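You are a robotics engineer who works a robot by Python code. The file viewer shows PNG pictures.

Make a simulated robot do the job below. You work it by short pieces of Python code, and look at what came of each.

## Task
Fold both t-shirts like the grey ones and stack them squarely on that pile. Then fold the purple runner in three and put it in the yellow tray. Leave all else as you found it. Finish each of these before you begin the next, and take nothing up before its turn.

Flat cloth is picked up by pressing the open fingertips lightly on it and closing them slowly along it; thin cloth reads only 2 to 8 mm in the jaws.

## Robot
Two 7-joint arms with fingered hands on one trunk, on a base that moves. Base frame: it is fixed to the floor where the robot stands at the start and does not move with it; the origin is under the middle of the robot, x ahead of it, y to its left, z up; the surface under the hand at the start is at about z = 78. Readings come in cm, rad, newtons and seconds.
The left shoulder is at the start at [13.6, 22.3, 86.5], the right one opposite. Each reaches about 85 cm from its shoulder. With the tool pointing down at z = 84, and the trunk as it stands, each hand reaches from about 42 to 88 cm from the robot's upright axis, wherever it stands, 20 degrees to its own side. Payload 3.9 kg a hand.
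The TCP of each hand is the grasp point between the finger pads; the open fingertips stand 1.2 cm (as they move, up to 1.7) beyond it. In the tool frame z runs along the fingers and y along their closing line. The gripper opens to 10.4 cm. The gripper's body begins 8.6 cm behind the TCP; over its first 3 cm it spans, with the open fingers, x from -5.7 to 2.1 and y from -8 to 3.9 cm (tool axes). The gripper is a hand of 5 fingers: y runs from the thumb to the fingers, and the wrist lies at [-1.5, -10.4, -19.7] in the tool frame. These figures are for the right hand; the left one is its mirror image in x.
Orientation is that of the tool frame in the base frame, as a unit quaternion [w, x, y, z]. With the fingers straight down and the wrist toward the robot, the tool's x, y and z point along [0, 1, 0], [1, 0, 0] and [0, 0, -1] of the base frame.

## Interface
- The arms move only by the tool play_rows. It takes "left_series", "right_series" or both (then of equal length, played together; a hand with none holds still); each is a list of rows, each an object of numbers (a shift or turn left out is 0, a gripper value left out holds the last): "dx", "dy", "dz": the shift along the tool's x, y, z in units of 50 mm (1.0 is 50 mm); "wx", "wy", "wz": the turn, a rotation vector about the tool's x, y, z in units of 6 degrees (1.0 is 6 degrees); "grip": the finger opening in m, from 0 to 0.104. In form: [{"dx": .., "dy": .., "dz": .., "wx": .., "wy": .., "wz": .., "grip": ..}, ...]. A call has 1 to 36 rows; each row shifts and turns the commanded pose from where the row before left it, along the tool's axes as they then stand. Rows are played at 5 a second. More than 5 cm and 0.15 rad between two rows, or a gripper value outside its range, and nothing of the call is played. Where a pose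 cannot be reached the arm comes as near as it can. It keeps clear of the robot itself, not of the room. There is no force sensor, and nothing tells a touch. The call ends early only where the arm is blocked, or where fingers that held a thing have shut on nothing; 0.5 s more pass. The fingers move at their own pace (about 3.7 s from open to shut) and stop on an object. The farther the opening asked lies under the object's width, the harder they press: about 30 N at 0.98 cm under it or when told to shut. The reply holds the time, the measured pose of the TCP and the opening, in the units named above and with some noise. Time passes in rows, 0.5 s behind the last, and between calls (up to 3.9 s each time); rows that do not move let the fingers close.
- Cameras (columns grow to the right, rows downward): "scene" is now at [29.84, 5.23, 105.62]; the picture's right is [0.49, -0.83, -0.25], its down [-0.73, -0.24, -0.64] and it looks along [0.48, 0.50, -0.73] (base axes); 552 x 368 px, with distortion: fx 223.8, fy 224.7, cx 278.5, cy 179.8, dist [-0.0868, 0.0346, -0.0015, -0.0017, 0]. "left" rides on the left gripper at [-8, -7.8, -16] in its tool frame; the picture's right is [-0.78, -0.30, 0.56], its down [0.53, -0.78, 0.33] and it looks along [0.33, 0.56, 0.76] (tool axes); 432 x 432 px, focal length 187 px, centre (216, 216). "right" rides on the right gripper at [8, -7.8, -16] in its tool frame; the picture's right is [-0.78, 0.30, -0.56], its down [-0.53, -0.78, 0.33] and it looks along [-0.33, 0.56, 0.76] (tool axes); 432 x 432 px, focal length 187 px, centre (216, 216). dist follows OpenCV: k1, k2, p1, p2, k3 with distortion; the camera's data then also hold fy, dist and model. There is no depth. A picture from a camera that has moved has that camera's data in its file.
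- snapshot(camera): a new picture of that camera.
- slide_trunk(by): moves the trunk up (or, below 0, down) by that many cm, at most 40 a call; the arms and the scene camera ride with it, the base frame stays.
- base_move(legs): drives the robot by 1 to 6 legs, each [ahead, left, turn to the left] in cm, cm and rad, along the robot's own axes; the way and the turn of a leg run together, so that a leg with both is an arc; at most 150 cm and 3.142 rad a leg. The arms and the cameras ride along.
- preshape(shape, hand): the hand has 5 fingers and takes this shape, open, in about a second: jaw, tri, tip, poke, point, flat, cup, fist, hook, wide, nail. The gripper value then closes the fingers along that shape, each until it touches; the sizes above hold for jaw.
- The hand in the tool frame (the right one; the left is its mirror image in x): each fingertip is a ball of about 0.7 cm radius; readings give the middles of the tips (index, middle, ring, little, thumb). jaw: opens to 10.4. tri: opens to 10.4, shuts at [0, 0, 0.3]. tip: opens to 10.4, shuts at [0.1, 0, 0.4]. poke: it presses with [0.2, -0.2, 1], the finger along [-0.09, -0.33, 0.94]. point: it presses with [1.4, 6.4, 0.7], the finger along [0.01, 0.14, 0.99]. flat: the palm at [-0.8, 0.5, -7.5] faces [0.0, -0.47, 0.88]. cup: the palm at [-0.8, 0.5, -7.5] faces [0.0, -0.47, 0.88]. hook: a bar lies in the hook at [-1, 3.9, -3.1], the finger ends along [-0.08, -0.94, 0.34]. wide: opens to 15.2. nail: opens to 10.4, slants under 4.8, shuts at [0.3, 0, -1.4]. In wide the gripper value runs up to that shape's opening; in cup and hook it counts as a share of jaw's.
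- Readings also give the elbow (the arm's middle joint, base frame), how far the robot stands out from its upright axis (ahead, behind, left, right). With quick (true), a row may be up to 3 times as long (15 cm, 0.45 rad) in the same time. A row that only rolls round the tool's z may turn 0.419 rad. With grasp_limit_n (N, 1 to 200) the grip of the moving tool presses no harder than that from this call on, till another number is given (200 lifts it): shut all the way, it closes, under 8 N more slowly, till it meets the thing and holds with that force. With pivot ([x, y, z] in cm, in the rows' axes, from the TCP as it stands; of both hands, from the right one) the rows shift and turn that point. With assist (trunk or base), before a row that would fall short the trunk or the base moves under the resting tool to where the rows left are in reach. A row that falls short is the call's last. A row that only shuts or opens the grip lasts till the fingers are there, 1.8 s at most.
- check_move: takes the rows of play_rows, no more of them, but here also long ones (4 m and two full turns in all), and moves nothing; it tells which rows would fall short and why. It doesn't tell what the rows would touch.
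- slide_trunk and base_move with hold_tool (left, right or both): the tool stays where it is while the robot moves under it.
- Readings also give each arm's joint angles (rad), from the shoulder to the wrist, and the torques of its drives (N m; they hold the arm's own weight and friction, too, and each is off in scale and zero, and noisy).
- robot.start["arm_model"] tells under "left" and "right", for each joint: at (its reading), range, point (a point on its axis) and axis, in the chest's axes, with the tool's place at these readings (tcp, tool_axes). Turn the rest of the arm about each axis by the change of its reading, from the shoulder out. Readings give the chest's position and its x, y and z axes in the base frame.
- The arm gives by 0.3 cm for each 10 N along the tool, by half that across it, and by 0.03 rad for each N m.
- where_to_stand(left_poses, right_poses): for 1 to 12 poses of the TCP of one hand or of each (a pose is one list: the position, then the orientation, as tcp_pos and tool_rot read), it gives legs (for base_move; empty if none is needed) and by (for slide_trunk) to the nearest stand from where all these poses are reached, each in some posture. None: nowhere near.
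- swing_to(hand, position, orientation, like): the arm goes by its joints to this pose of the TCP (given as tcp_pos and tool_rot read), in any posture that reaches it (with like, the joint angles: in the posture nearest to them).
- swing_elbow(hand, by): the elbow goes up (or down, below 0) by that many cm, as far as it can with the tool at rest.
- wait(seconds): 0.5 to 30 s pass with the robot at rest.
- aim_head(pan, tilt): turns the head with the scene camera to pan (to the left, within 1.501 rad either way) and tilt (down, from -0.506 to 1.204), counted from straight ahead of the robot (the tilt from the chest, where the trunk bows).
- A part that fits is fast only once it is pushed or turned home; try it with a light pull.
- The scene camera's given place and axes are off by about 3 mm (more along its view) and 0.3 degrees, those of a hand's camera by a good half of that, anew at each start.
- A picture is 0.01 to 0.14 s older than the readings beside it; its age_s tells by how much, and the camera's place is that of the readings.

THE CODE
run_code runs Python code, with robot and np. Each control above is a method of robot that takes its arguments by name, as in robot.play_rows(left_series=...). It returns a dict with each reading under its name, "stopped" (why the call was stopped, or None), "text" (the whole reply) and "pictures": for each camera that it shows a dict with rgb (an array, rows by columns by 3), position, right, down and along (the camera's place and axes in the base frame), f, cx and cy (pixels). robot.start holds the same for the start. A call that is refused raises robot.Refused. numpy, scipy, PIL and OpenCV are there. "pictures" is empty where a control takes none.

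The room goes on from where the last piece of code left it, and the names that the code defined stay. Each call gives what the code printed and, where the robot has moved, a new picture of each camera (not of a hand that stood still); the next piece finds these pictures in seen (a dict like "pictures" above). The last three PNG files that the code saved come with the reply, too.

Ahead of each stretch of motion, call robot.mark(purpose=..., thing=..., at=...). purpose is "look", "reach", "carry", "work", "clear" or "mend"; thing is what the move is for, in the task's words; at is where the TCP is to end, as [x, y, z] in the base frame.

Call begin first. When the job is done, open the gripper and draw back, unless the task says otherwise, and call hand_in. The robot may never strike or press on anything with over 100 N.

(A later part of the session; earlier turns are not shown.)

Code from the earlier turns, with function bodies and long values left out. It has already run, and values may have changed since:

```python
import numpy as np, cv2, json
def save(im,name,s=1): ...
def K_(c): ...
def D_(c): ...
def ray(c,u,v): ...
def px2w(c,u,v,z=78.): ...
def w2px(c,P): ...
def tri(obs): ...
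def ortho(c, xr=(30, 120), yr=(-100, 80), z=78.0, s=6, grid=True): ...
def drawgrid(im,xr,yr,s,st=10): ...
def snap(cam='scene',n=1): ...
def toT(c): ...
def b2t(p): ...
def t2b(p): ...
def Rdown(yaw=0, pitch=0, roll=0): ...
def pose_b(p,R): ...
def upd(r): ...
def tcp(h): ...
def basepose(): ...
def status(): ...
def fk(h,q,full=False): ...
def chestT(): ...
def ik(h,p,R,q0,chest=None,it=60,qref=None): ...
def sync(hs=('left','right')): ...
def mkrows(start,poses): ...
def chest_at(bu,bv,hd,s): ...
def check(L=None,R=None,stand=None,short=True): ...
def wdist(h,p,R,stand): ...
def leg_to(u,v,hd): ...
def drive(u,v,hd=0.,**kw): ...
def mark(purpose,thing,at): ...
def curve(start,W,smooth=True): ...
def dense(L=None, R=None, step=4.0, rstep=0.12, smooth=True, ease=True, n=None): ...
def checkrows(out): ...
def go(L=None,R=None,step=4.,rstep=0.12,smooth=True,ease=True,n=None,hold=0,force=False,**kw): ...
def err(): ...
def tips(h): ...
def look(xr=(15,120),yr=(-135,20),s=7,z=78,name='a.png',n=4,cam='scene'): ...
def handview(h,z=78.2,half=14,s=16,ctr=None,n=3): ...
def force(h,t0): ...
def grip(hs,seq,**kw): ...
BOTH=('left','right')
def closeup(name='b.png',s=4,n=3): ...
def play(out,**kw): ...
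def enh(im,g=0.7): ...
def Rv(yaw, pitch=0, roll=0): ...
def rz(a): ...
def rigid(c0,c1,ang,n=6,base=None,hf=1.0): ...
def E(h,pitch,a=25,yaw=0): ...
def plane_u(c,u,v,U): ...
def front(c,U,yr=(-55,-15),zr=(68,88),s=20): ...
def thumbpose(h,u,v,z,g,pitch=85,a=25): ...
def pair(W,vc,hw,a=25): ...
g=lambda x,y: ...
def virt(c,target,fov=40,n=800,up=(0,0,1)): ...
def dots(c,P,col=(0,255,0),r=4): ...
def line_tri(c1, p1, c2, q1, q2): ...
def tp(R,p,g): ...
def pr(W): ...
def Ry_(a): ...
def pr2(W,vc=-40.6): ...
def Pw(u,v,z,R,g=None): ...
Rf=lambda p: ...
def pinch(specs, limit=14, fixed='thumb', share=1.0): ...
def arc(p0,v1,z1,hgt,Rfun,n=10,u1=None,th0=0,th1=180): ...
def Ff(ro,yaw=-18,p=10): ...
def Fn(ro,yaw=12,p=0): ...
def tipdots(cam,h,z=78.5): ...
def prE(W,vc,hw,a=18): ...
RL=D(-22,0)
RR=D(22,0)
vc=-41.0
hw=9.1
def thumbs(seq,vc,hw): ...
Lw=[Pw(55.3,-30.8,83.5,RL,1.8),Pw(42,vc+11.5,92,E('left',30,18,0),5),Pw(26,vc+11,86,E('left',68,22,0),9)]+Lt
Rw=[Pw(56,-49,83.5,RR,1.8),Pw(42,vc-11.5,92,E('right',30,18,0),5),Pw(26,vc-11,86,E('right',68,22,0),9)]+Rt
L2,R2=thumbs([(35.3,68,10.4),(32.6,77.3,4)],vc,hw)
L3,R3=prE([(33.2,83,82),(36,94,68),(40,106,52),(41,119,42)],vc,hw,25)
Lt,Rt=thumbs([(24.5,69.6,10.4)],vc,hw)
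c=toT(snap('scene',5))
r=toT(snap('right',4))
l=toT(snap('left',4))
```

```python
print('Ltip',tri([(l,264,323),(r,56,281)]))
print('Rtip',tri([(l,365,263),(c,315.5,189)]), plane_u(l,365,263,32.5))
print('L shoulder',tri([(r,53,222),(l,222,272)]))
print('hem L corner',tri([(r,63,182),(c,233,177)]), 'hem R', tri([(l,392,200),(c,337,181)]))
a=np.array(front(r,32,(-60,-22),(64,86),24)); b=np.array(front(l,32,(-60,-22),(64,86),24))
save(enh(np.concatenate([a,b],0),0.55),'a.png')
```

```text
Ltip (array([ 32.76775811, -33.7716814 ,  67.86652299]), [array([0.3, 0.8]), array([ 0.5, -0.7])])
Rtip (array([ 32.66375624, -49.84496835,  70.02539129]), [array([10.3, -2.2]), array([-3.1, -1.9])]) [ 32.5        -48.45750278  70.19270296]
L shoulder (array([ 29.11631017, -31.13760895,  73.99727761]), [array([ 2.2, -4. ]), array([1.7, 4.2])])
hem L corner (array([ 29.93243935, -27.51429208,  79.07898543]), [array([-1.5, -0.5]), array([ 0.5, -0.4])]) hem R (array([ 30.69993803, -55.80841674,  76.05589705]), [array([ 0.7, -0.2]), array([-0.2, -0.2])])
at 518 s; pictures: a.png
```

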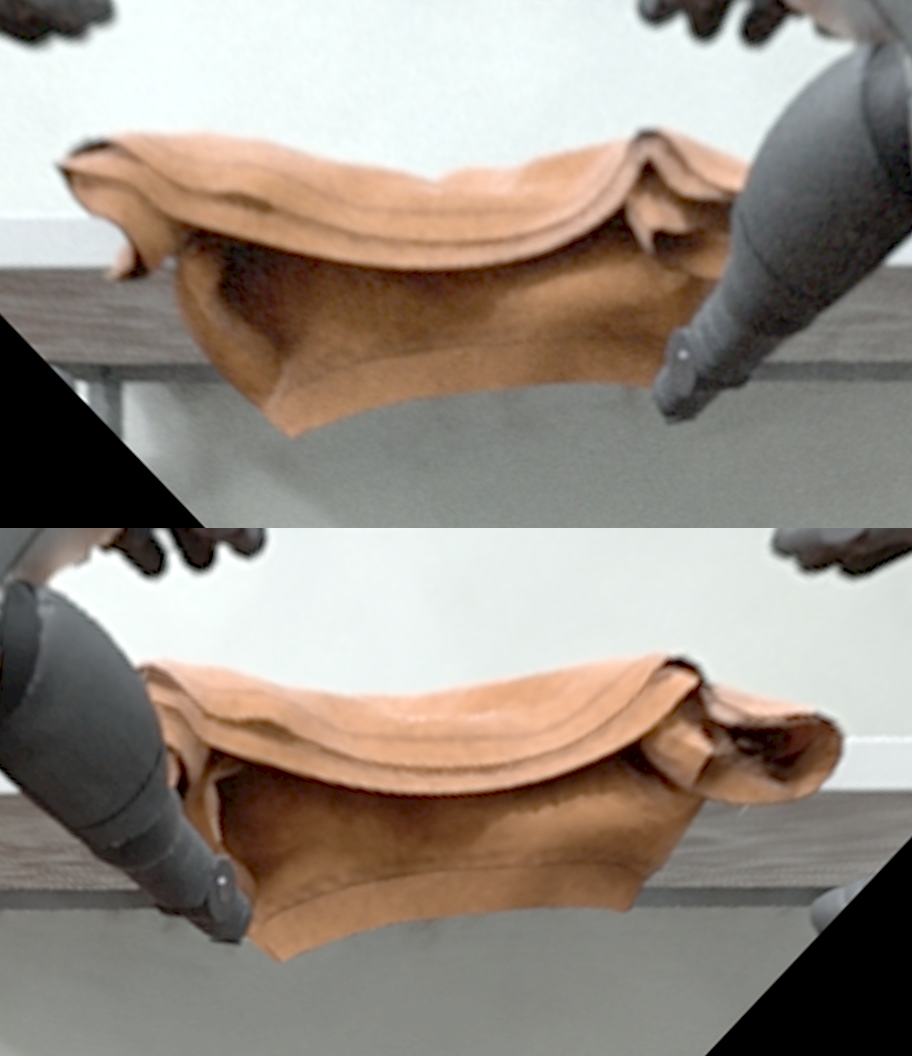

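```python
vc=-40.9
La,Ra=thumbs([(30,70.4,10.4)],vc,11.3); Lb,Rb=thumbs([(35.3,70.4,10.4)],vc,11.0); Lc,Rc=thumbs([(35.8,70.7,10.4)],vc,9.6)
go(La+Lb+Lc,Ra+Rb+Rc,step=2.2)
seq=[(35.6,71.1,10.4),(35.3,71.7,10),(34.9,72.3,9.5),(34.3,72.8,9),(33.6,73.3,8.5),(32.9,73.8,8),(32.2,74.4,7.5),(31.7,75,7),(31.4,75.6,6.5),(31.3,76.2,6),(31.3,76.8,5.5),(31.3,77.2,5),(31.3,77.3,4.5),(31.3,77.3,4)]
hws=np.r_[9.1,8.8,[8.7]*12]
Ls=[thumbpose('left',u,vc+h_,z,g) for (u,z,g),h_ in zip(seq,hws)]; Rs=[thumbpose('right',u,vc-h_,z,g) for (u,z,g),h_ in zip(seq,hws)]
go(Ls,Rs,n=len(seq),ease=False,smooth=False)
status(); err()
c=toT(snap('scene',3)); r=toT(snap('right',4)); l=toT(snap('left',4))
save(enh(np.concatenate([l['rgb'][140:380,130:432],r['rgb'][140:380,0:302]],1),0.6),'b.png',3)
save(enh(c['rgb'][90:225,205:365]),'a.png',6)
```

```text
t 526.5 stopped None base [-1.9918e+01 -3.9483e+01  4.0000e-03] chest [-18.5 -39.4 107.2] bow 8.5 trunk [-18.8, 20.3] out [54.0, 42.0, 48.0, 50.0] head [-0.002, 0.798]
left [ 31.15 -32.06  80.12] z [ 0.9  -0.43 -0.08] y [0.09 0.   1.  ] grip 4.3 elbow [ 5.  2. 88.] q [ 0.96  0.67 -1.78  1.67 -1.61 -1.38  2.45]
right [ 31.22 -49.66  80.13] z [ 0.9   0.42 -0.08] y [0.09 0.   1.  ] grip 4.34 elbow [ -1. -82.  85.] q [ 0.7   0.74 -1.42  1.68 -1.81 -1.18  2.53]
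left meas [ 31.15 -32.06  80.12] meas-cmd [-0.17  0.03  0.01] rot 0.004 grip 4.3
right meas [ 31.22 -49.66  80.13] meas-cmd [-0.09  0.05  0.02] rot 0.002 grip 4.34
at 528 s; pictures: scene, right, left, b.png, a.png
```

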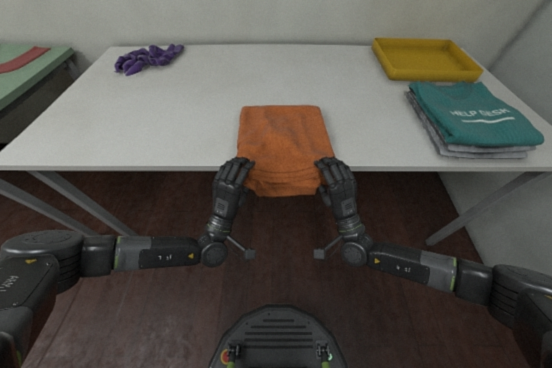

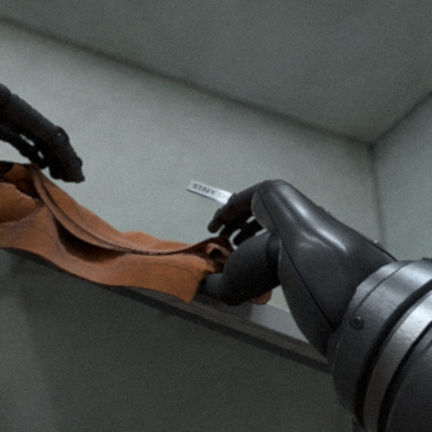

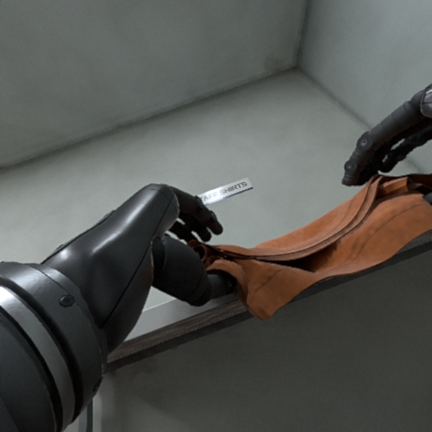

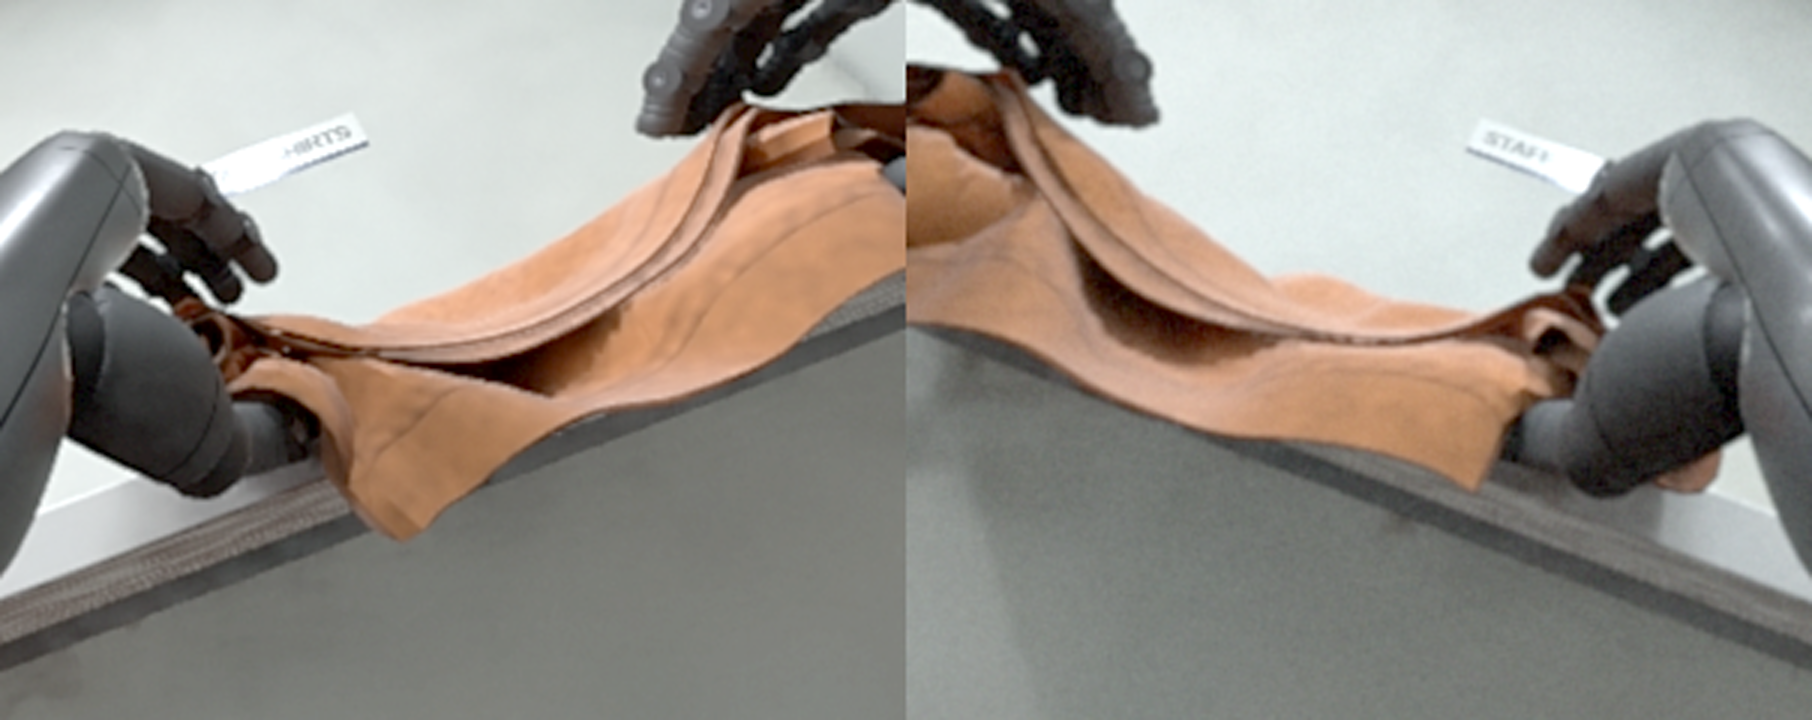

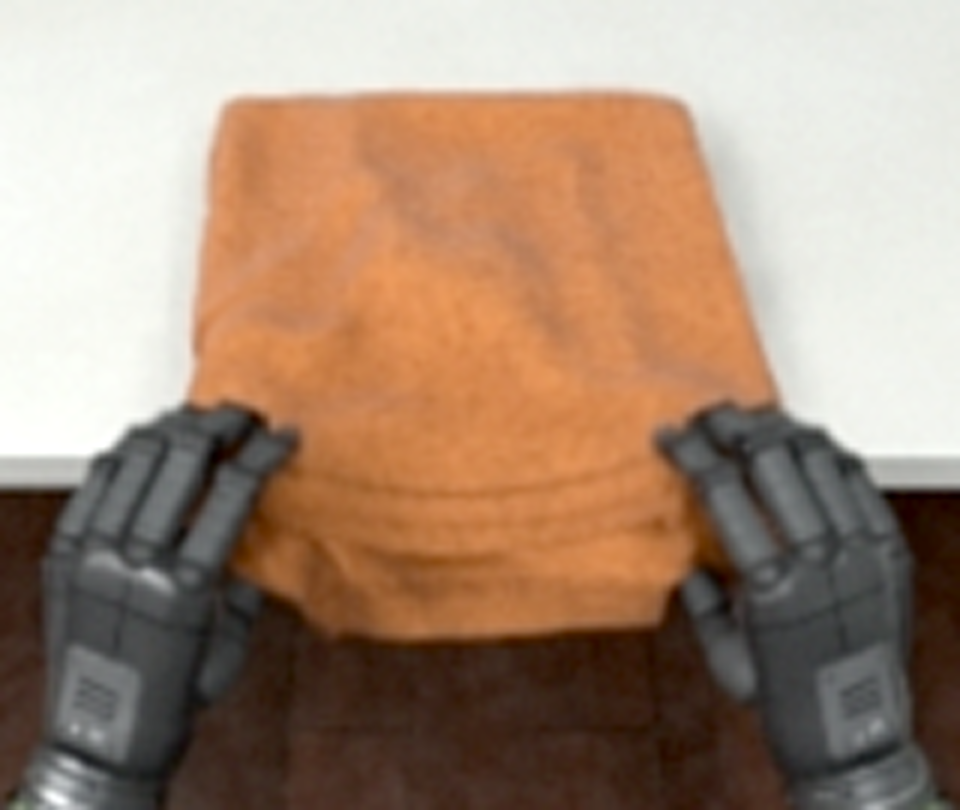

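```python
status()
c=toT(snap('scene',4)); r=toT(snap('right',4)); l=toT(snap('left',4))
# hem peak on the right (seen by the left camera) and on the left (seen by the right camera)
print('R peak',tri([(l,130+745/3,140+105/3),(r,(1530-906)/3,140+310/3)]))
for v in (-32,-34): 
    p=(r,(1000-906)/3,140+75/3)
    d=px2w(r,p[1],p[2],80.0); print('L hem edge at z80',np.round(d,1), np.round(px2w(r,p[1],p[2],79.5),1))
print(np.round(tips('left'),1),np.round(tips('right'),1))
save(enh(np.array(ortho(c,(22,42),(-58,-24),79.5,36)),0.7),'a.png')
```

```text
t 526.5 stopped None base [-1.9918e+01 -3.9483e+01  4.0000e-03] chest [-18.5 -39.4 107.2] bow 8.5 trunk [-18.8, 20.3] out [54.0, 42.0, 48.0, 50.0] head [-0.002, 0.798]
left [ 31.15 -32.06  80.12] z [ 0.9  -0.43 -0.08] y [0.09 0.   1.  ] grip 4.3 elbow [ 5.  2. 88.] q [ 0.96  0.67 -1.78  1.67 -1.61 -1.38  2.45]
right [ 31.22 -49.66  80.13] z [ 0.9   0.42 -0.08] y [0.09 0.   1.  ] grip 4.34 elbow [ -1. -82.  85.] q [ 0.7   0.74 -1.42  1.68 -1.81 -1.18  2.53]
R peak (array([ 29.13739935, -49.03018795,  80.54110166]), [array([2.9, 4.8]), array([ 1.6, -5.5])])
L hem edge at z80 [ 26.5 -33.3  80. ] [ 25.3 -34.6  79.5]
L hem edge at z80 [ 26.5 -33.3  80. ] [ 25.3 -34.6  79.5]
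[[ 31.6 -32.8  82.9]
 [ 32.2 -31.2  83. ]
 [ 32.6 -29.7  82.8]
 [ 32.2 -27.6  83.5]
 [ 31.2 -32.1  77.4]] [[ 31.6 -49.   82.8]
 [ 32.3 -50.5  83. ]
 [ 32.7 -52.   82.6]
 [ 32.2 -54.1  82.8]
 [ 31.2 -49.5  77.2]]
at 528 s; pictures: a.png
```

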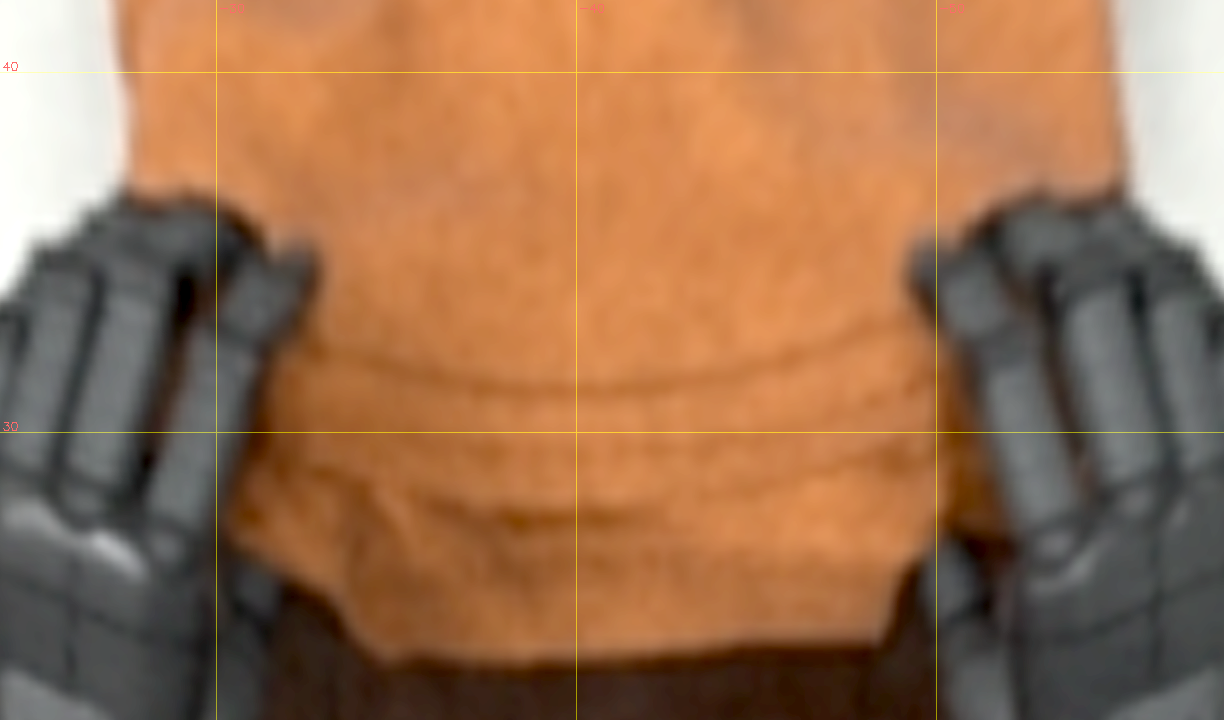

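```python
seq=[(31.4,77.35,3.5),(31.6,77.4,3.0),(31.8,77.5,2.5),(31.9,77.55,2.0),(31.9,77.6,1.5)]
Ls,Rs=thumbs(seq,vc,8.75)
go(Ls,Rs,n=5,ease=False,smooth=False,grasp_limit_n=15)
grip(BOTH,[0,0],grasp_limit_n=15)
status()
hw=8.7
mark('carry','orange t-shirt',(63,-101.7,88))
L3,R3=prE([(32.2,83,82),(34,91,72)],vc,hw,25)
go(L3,R3,step=2.5)
status()
c=toT(snap('scene',3)); r=toT(snap('right',4)); l=toT(snap('left',4))
save(enh(np.concatenate([l['rgb'],r['rgb']],1),0.6),'b.png',2)
save(enh(c['rgb'][70:205,205:365]),'a.png',6)
```

```text
t 530.4 stopped None base [-1.9918e+01 -3.9483e+01  4.0000e-03] chest [-18.5 -39.4 107.2] bow 8.5 trunk [-18.8, 20.3] out [54.0, 42.0, 48.0, 50.0] head [-0.002, 0.798]
left [ 31.65 -32.05  79.19] z [ 0.9  -0.43 -0.08] y [0.08 0.   1.  ] grip 1.12 elbow [ 5.  1. 87.] q [ 0.95  0.65 -1.78  1.62 -1.62 -1.38  2.48]
right [ 31.69 -49.74  79.25] z [ 0.9   0.42 -0.08] y [0.09 0.   1.  ] grip 0.94 elbow [ -1. -82.  85.] q [ 0.71  0.72 -1.42  1.64 -1.83 -1.19  2.56]
t 532.5 stopped None base [-1.9918e+01 -3.9483e+01  4.0000e-03] chest [-18.5 -39.4 107.1] bow 8.6 trunk [-18.8, 20.3] out [56.0, 42.0, 52.0, 54.0] head [-0.002, 0.798]
left [ 33.78 -32.13  91.04] z [ 0.86 -0.42 -0.28] y [ 0.3  -0.    0.95] grip 1.05 elbow [ 5.  6. 94.] q [ 1.17  0.83 -1.64  2.08 -1.12 -1.1   2.17]
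right [ 33.87 -49.53  91.07] z [ 0.86  0.42 -0.28] y [0.3  0.   0.95] grip 0.42 elbow [  0. -86.  90.] q [ 0.86  0.89 -1.26  2.09 -1.2  -0.88  2.14]
at 533 s; pictures: scene, right, left, b.png, a.png
```

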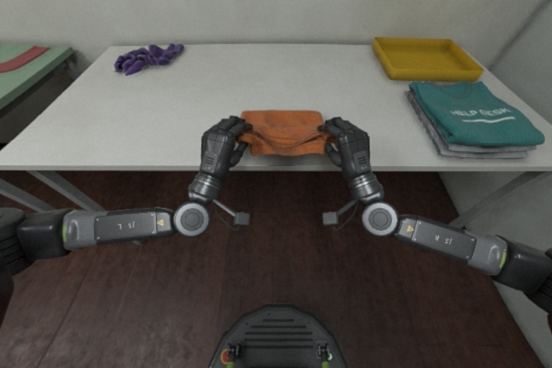

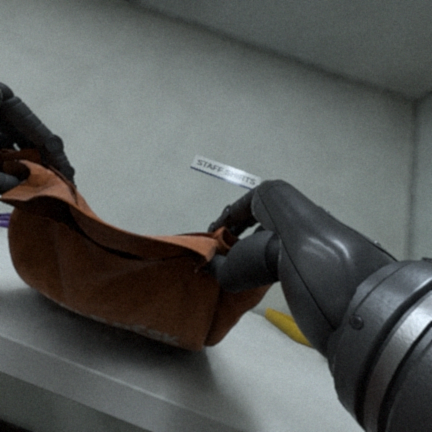

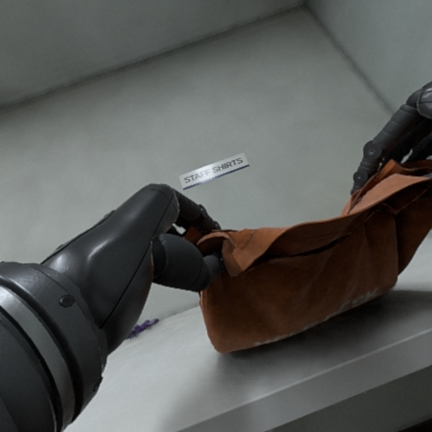

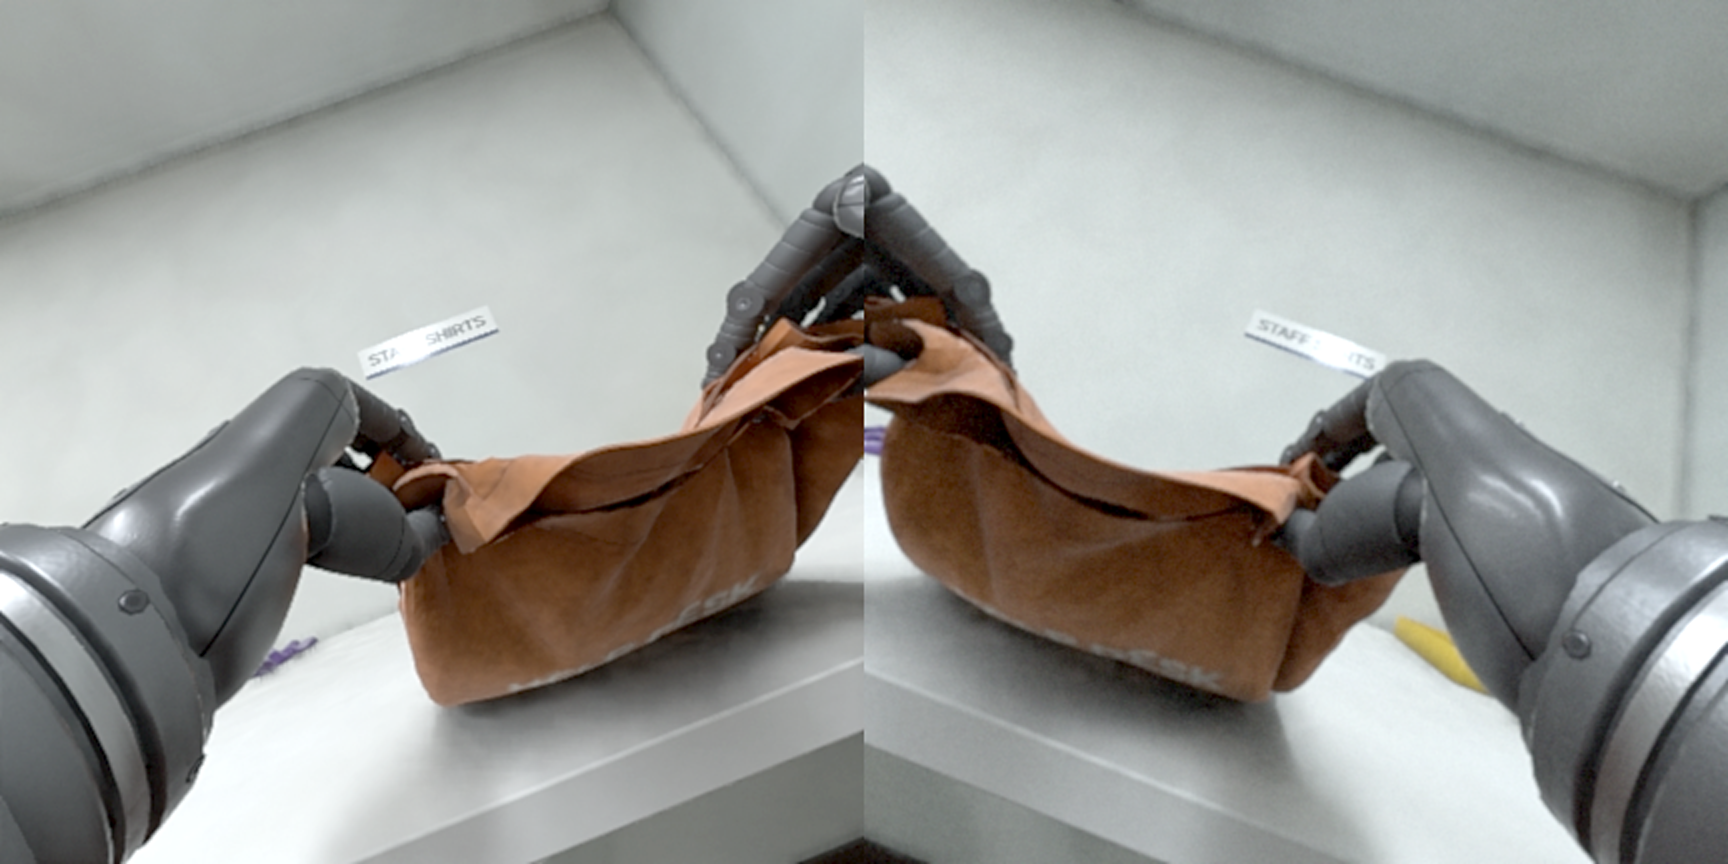

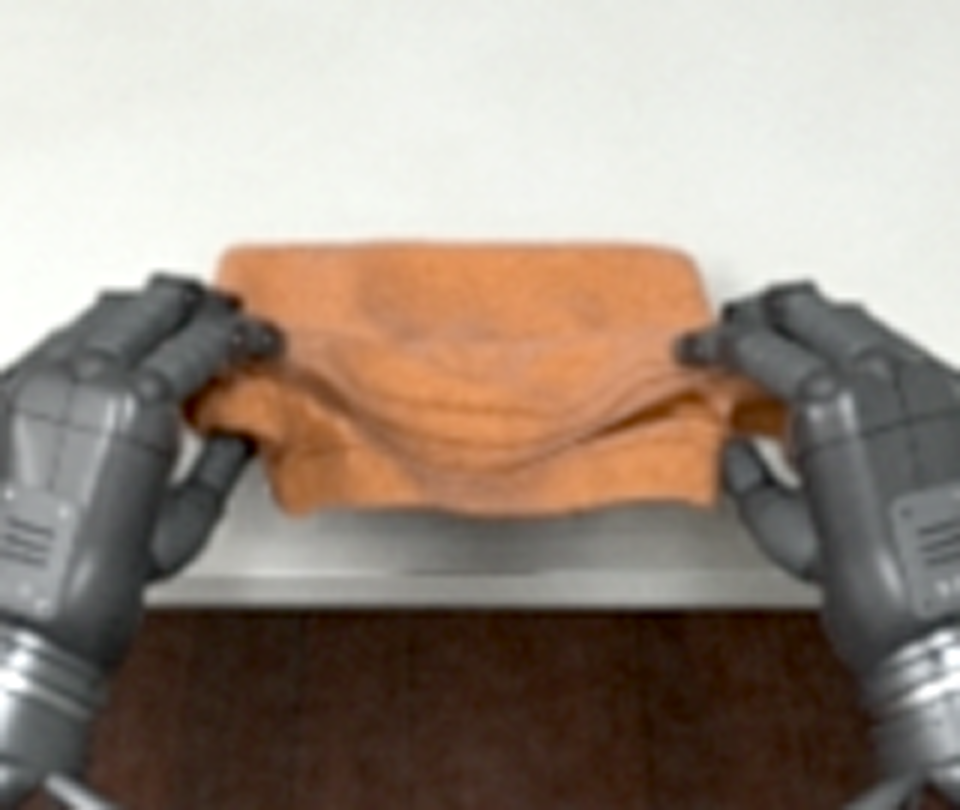

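```python
L3,R3=prE([(38,101,58),(42,112.5,42)],vc,hw+0.15,25)
go(L3,R3,step=3)
r_=robot.slide_trunk(by=7); upd(r_); sync(); print(r_['stopped'])
status()
c=toT(snap('scene',4)); r=toT(snap('right',4)); l=toT(snap('left',4))
save(enh(np.concatenate([l['rgb'],r['rgb']],1),0.6),'b.png',2)
save(enh(c['rgb'][0:170,190:380]),'a.png',6)
```

```text
None
t 537.6 stopped None base [-1.9927e+01 -3.9478e+01  4.0000e-03] chest [-20.7 -39.5 114.4] bow 3.8 trunk [-25.8, 13.3] out [65.0, 39.0, 46.0, 47.0] head [-0.002, 0.798]
left [ 41.85 -32.07 119.38] z [ 0.61 -0.42 -0.67] y [ 0.74 -0.    0.67] grip 0.84 elbow [ 11.  -1. 107.] q [ 1.33  0.55 -0.78  1.85  0.52 -1.09  1.02]
right [ 41.97 -49.69 119.38] z [ 0.61  0.42 -0.68] y [ 0.74 -0.    0.67] grip 0.32 elbow [ 10. -79. 106.] q [ 1.27  0.58 -0.68  1.86  0.56 -1.09  0.92]
at 539 s; pictures: scene, right, left, b.png, a.png
```

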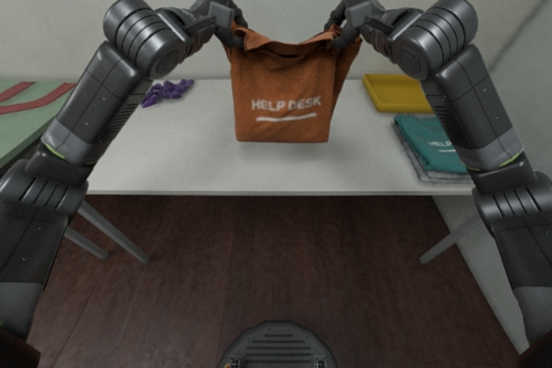

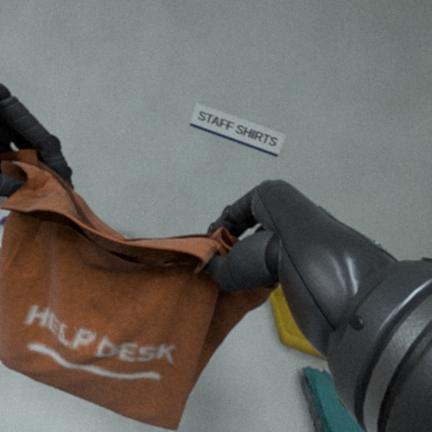

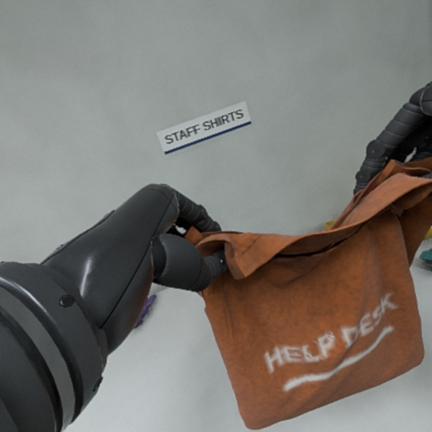

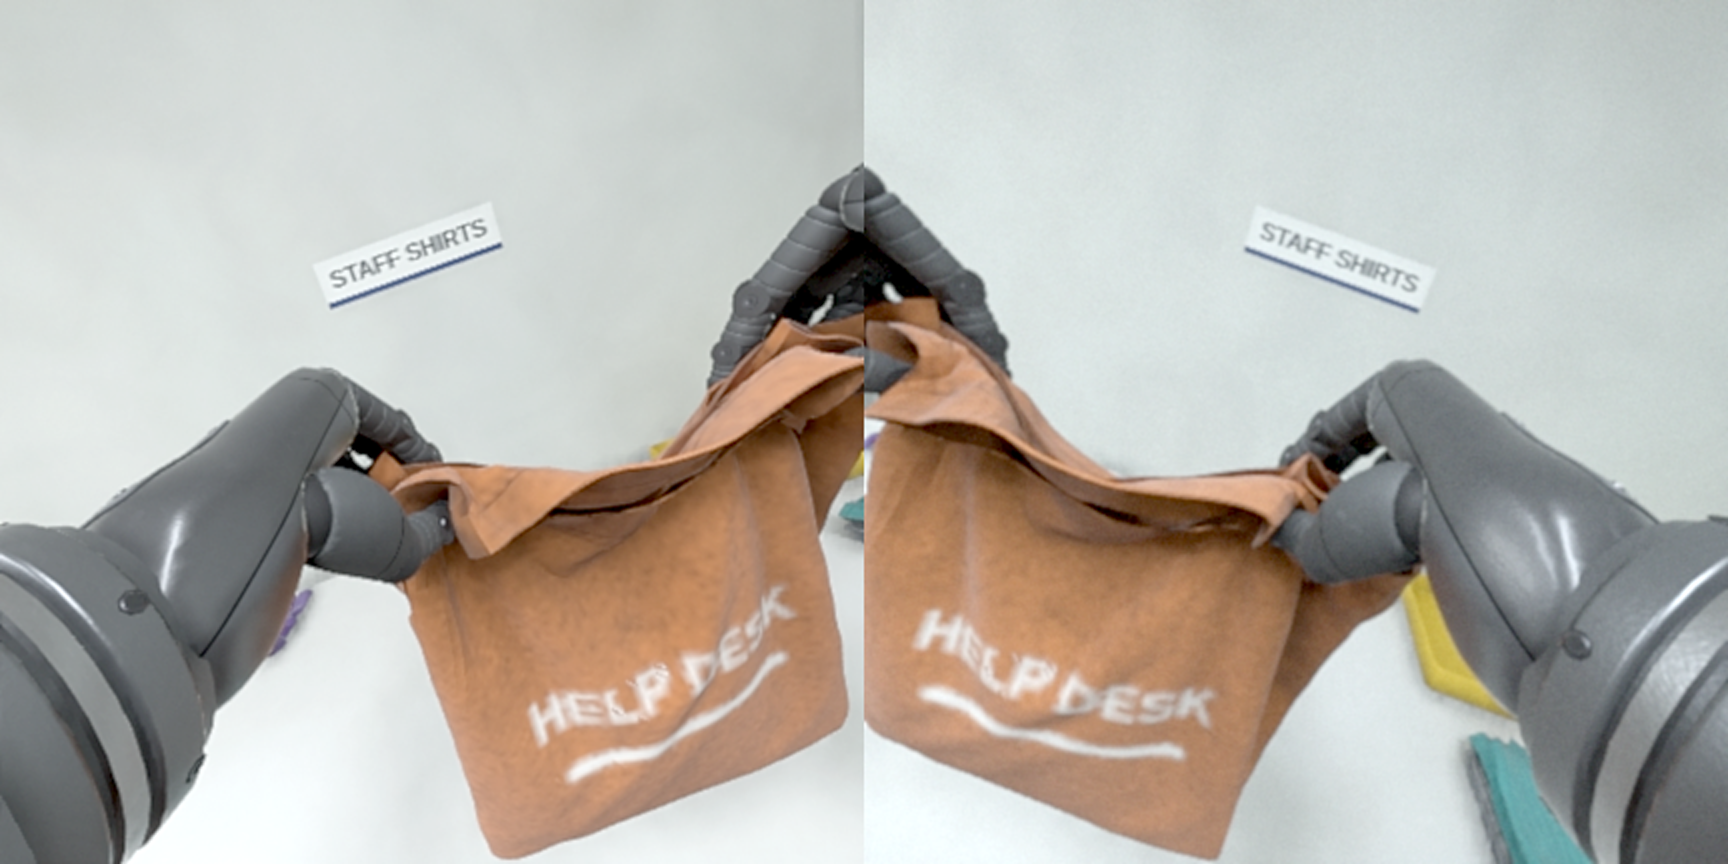

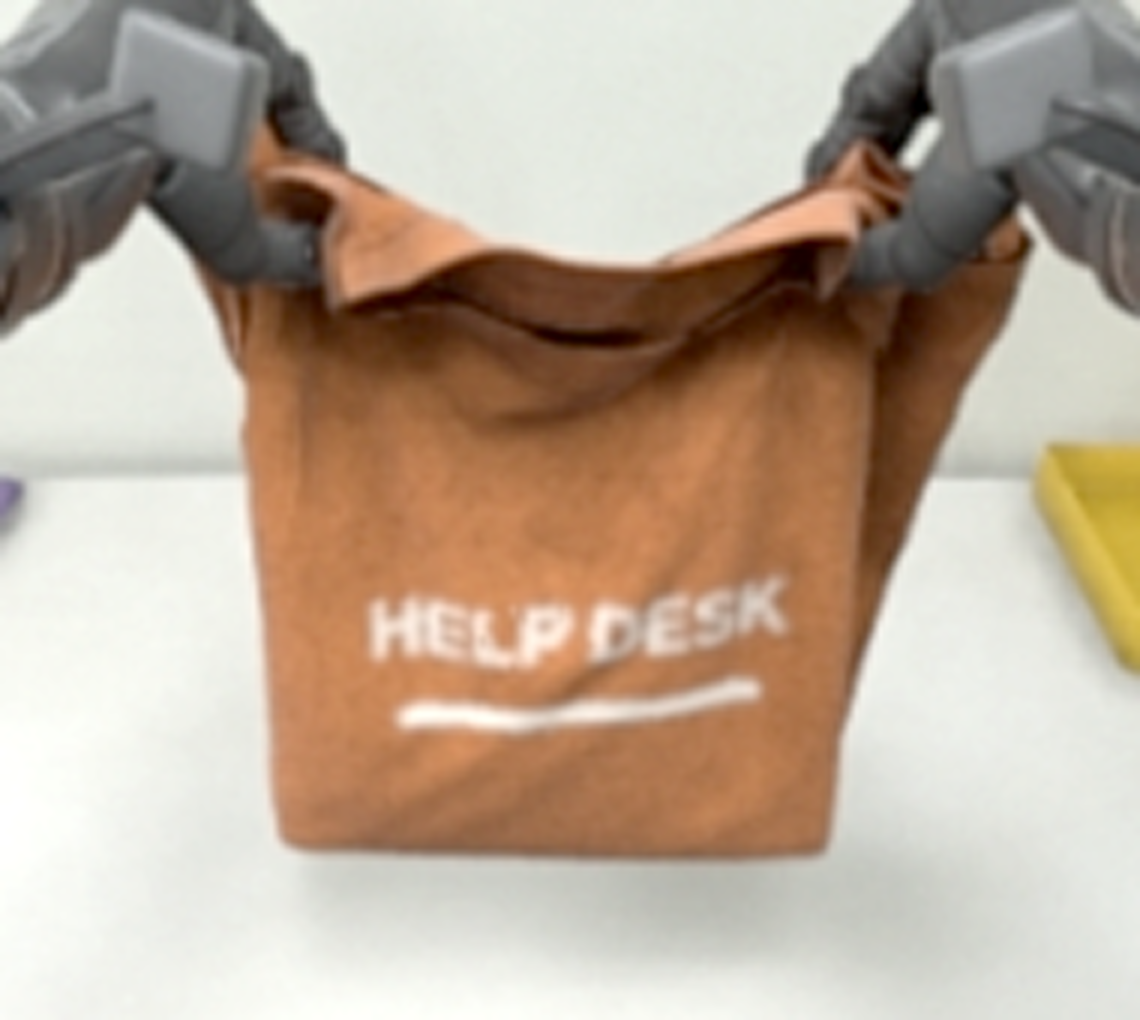

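```python
BL=tri([(c,237,141),(l,246,428)]); BR=tri([(c,328,142),(r,177,429),(l,423,361)])
print(BL,BR)
print('hem R corner',tri([(c,361.5,40),(r,277,286)]))
cen=(BL[0]+BR[0])/2; print(cen, cen-(tcp('left')[0]+tcp('right')[0])/2 if isinstance(tcp('left'),tuple) else cen-(tcp('left')+tcp('right'))/2)
```

```text
(array([ 43.29061741, -26.79125445,  91.25402974]), [array([-0.5,  0. ]), array([ 0.9, -0.6])]) (array([ 42.80493167, -54.32427429,  91.40476564]), [array([-0.2, -0.3]), array([ 1. , -0.2]), array([0.5, 1.2])])
hem R corner (array([ 36.7668826 , -55.02585651, 121.08968171]), [array([-0.4,  0.2]), array([ 1., -0.])])
[ 43.04777454 -40.55776437  91.32939769] [  1.1337121    0.32124454 -28.05060231]
at 539 s; pictures: none, as the robot has not moved
```

```python
drive(-12,-100.5,0.0)
sync(); status()
c=toT(snap('scene',4)); r=toT(snap('right',4)); l=toT(snap('left',4))
save(enh(c['rgb'][0:230,160:400]),'a.png',5)
save(enh(np.concatenate([l['rgb'],r['rgb']],1),0.6),'b.png',2)
look((28,80),(-122,-82),s=20,z=83,name='c.png')
```

```text
t 542.4 stopped None base [-1.23620e+01 -1.00879e+02 -2.00000e-03] chest [ -13.1 -101.2  114.4] bow 3.8 trunk [-25.9, 13.3] out [65.0, 39.0, 46.0, 47.0] head [-0.002, 0.798]
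left [ 49.47 -94.16 119.52] z [ 0.61 -0.43 -0.67] y [ 0.74 -0.01  0.67] grip 0.84 elbow [ 19. -63. 107.] q [ 1.33  0.55 -0.78  1.85  0.52 -1.09  1.02]
right [  49.43 -111.77  119.57] z [ 0.61  0.41 -0.67] y [ 0.74 -0.    0.67] grip 0.32 elbow [  17. -141.  106.] q [ 1.28  0.58 -0.68  1.86  0.56 -1.1   0.93]
at 543 s; pictures: scene, right, left, a.png, b.png, c.png
```

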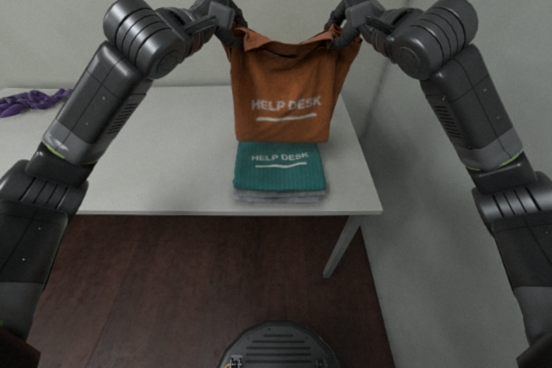

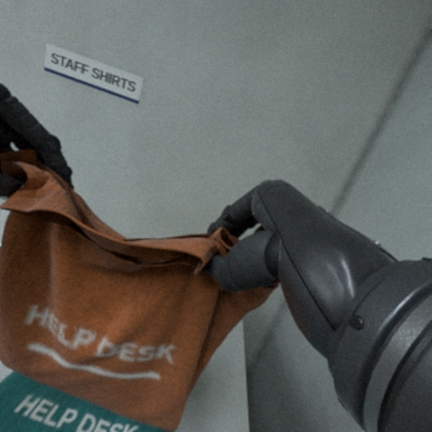

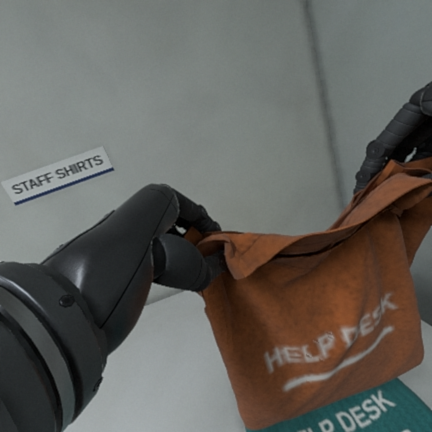

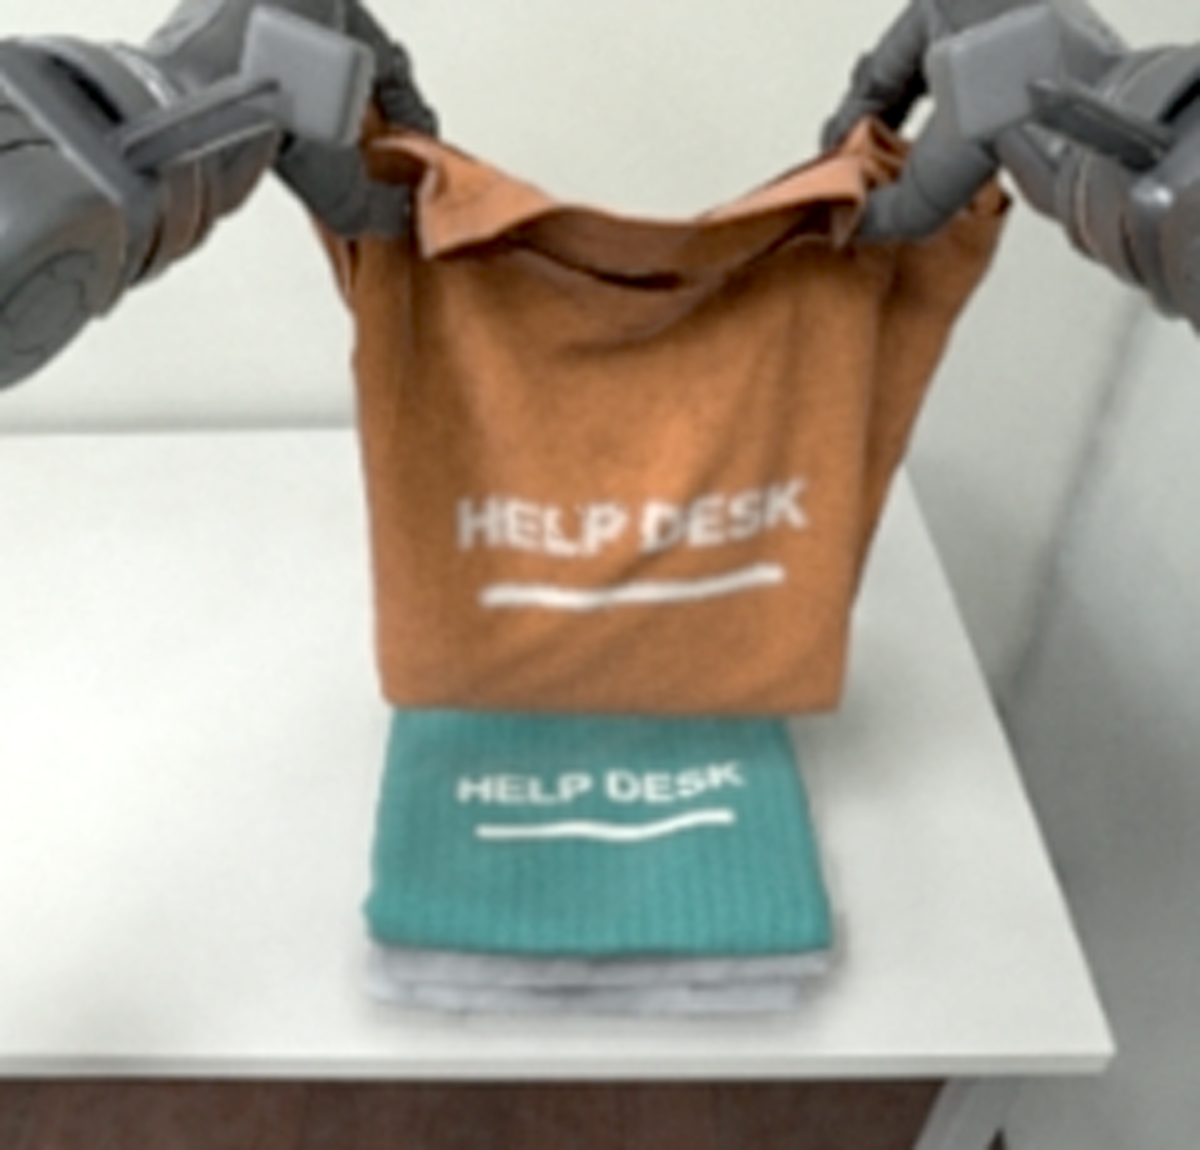

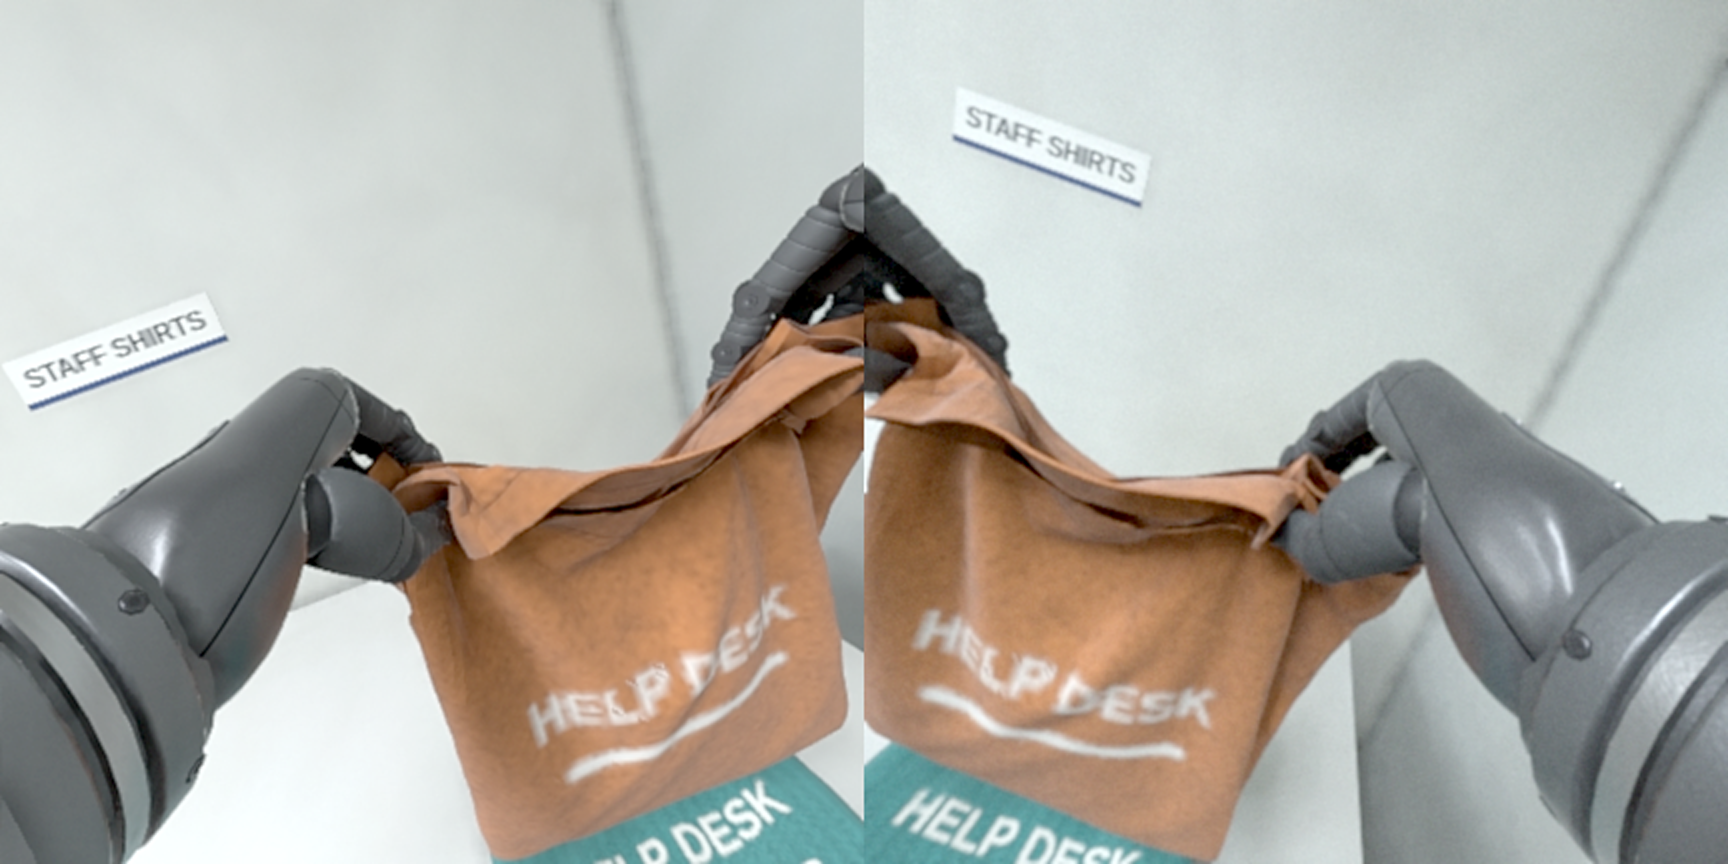

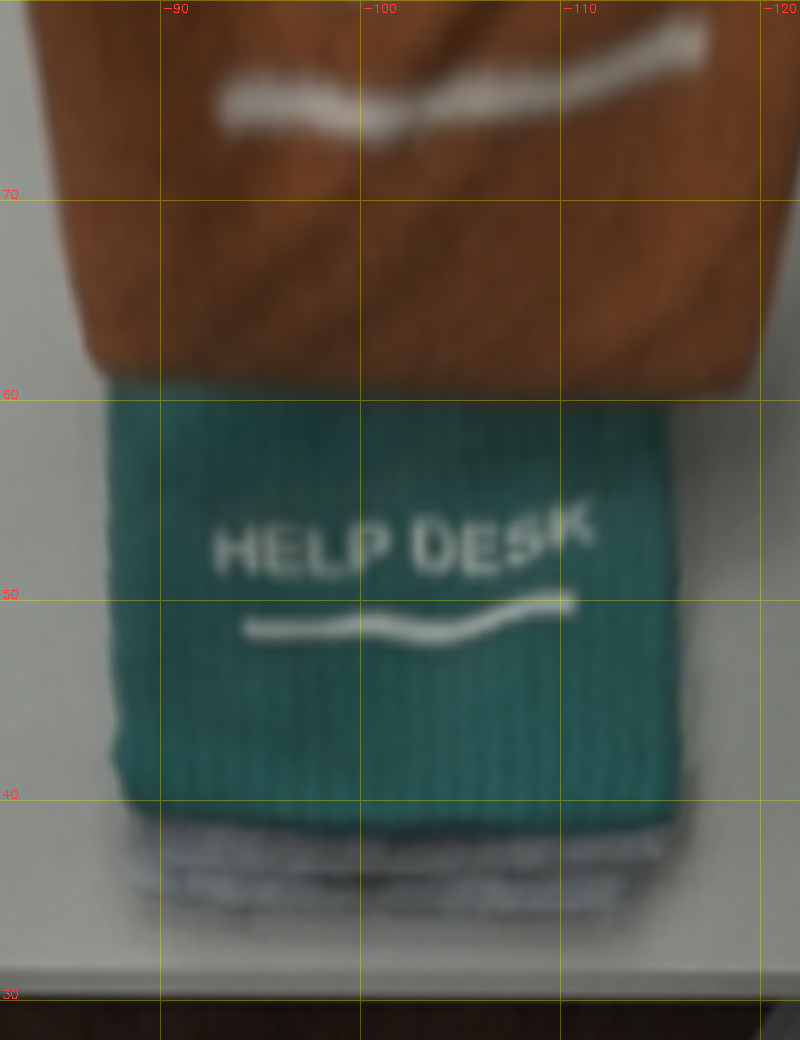

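```python
vc=-101.9; hw=8.85
L1,R1=prE([(44,118,35),(38.4,115,27),(38,113,25),(38.8,111.2,24),(42.8,108,22)],vc,hw,25)
L2,R2=prE([(49,103,18),(56,96.8,12)],vc,hw,25)
print(check(L1+L2,R1+R2))
L3,R3=prE([(56,96.8,12),(61.3,91.5,0),(64,88.8,-20),(64.5,88.2,-50)],vc,hw,25)
print(check(L3,R3,stand=(8.5,-101,0,25.8)))
go(L1,R1,step=2.2)
status()
c=toT(snap('scene',4))
save(enh(c['rgb'][20:240,170:390]),'a.png',5)
look((28,80),(-122,-82),s=20,z=84.3,name='c.png')
```

```text
every row is in reach
every row is in reach
t 546.7 stopped None base [-1.23610e+01 -1.00902e+02 -2.00000e-03] chest [ -13.2 -101.3  114.4] bow 3.8 trunk [-25.9, 13.3] out [59.0, 39.0, 49.0, 48.0] head [-0.002, 0.798]
left [ 42.85 -93.18 107.95] z [ 0.34 -0.42 -0.84] y [ 0.93 -0.    0.37] grip 0.8 elbow [ 16. -61. 104.] q [ 1.18  0.65 -0.78  2.04  0.69 -1.31  1.13]
right [  42.72 -110.78  108.  ] z [ 0.34  0.42 -0.84] y [0.93 0.   0.37] grip 0.32 elbow [  15. -142.  102.] q [ 1.12  0.63 -0.7   2.04  0.69 -1.33  1.06]
at 549 s; pictures: scene, right, left, a.png, c.png
```

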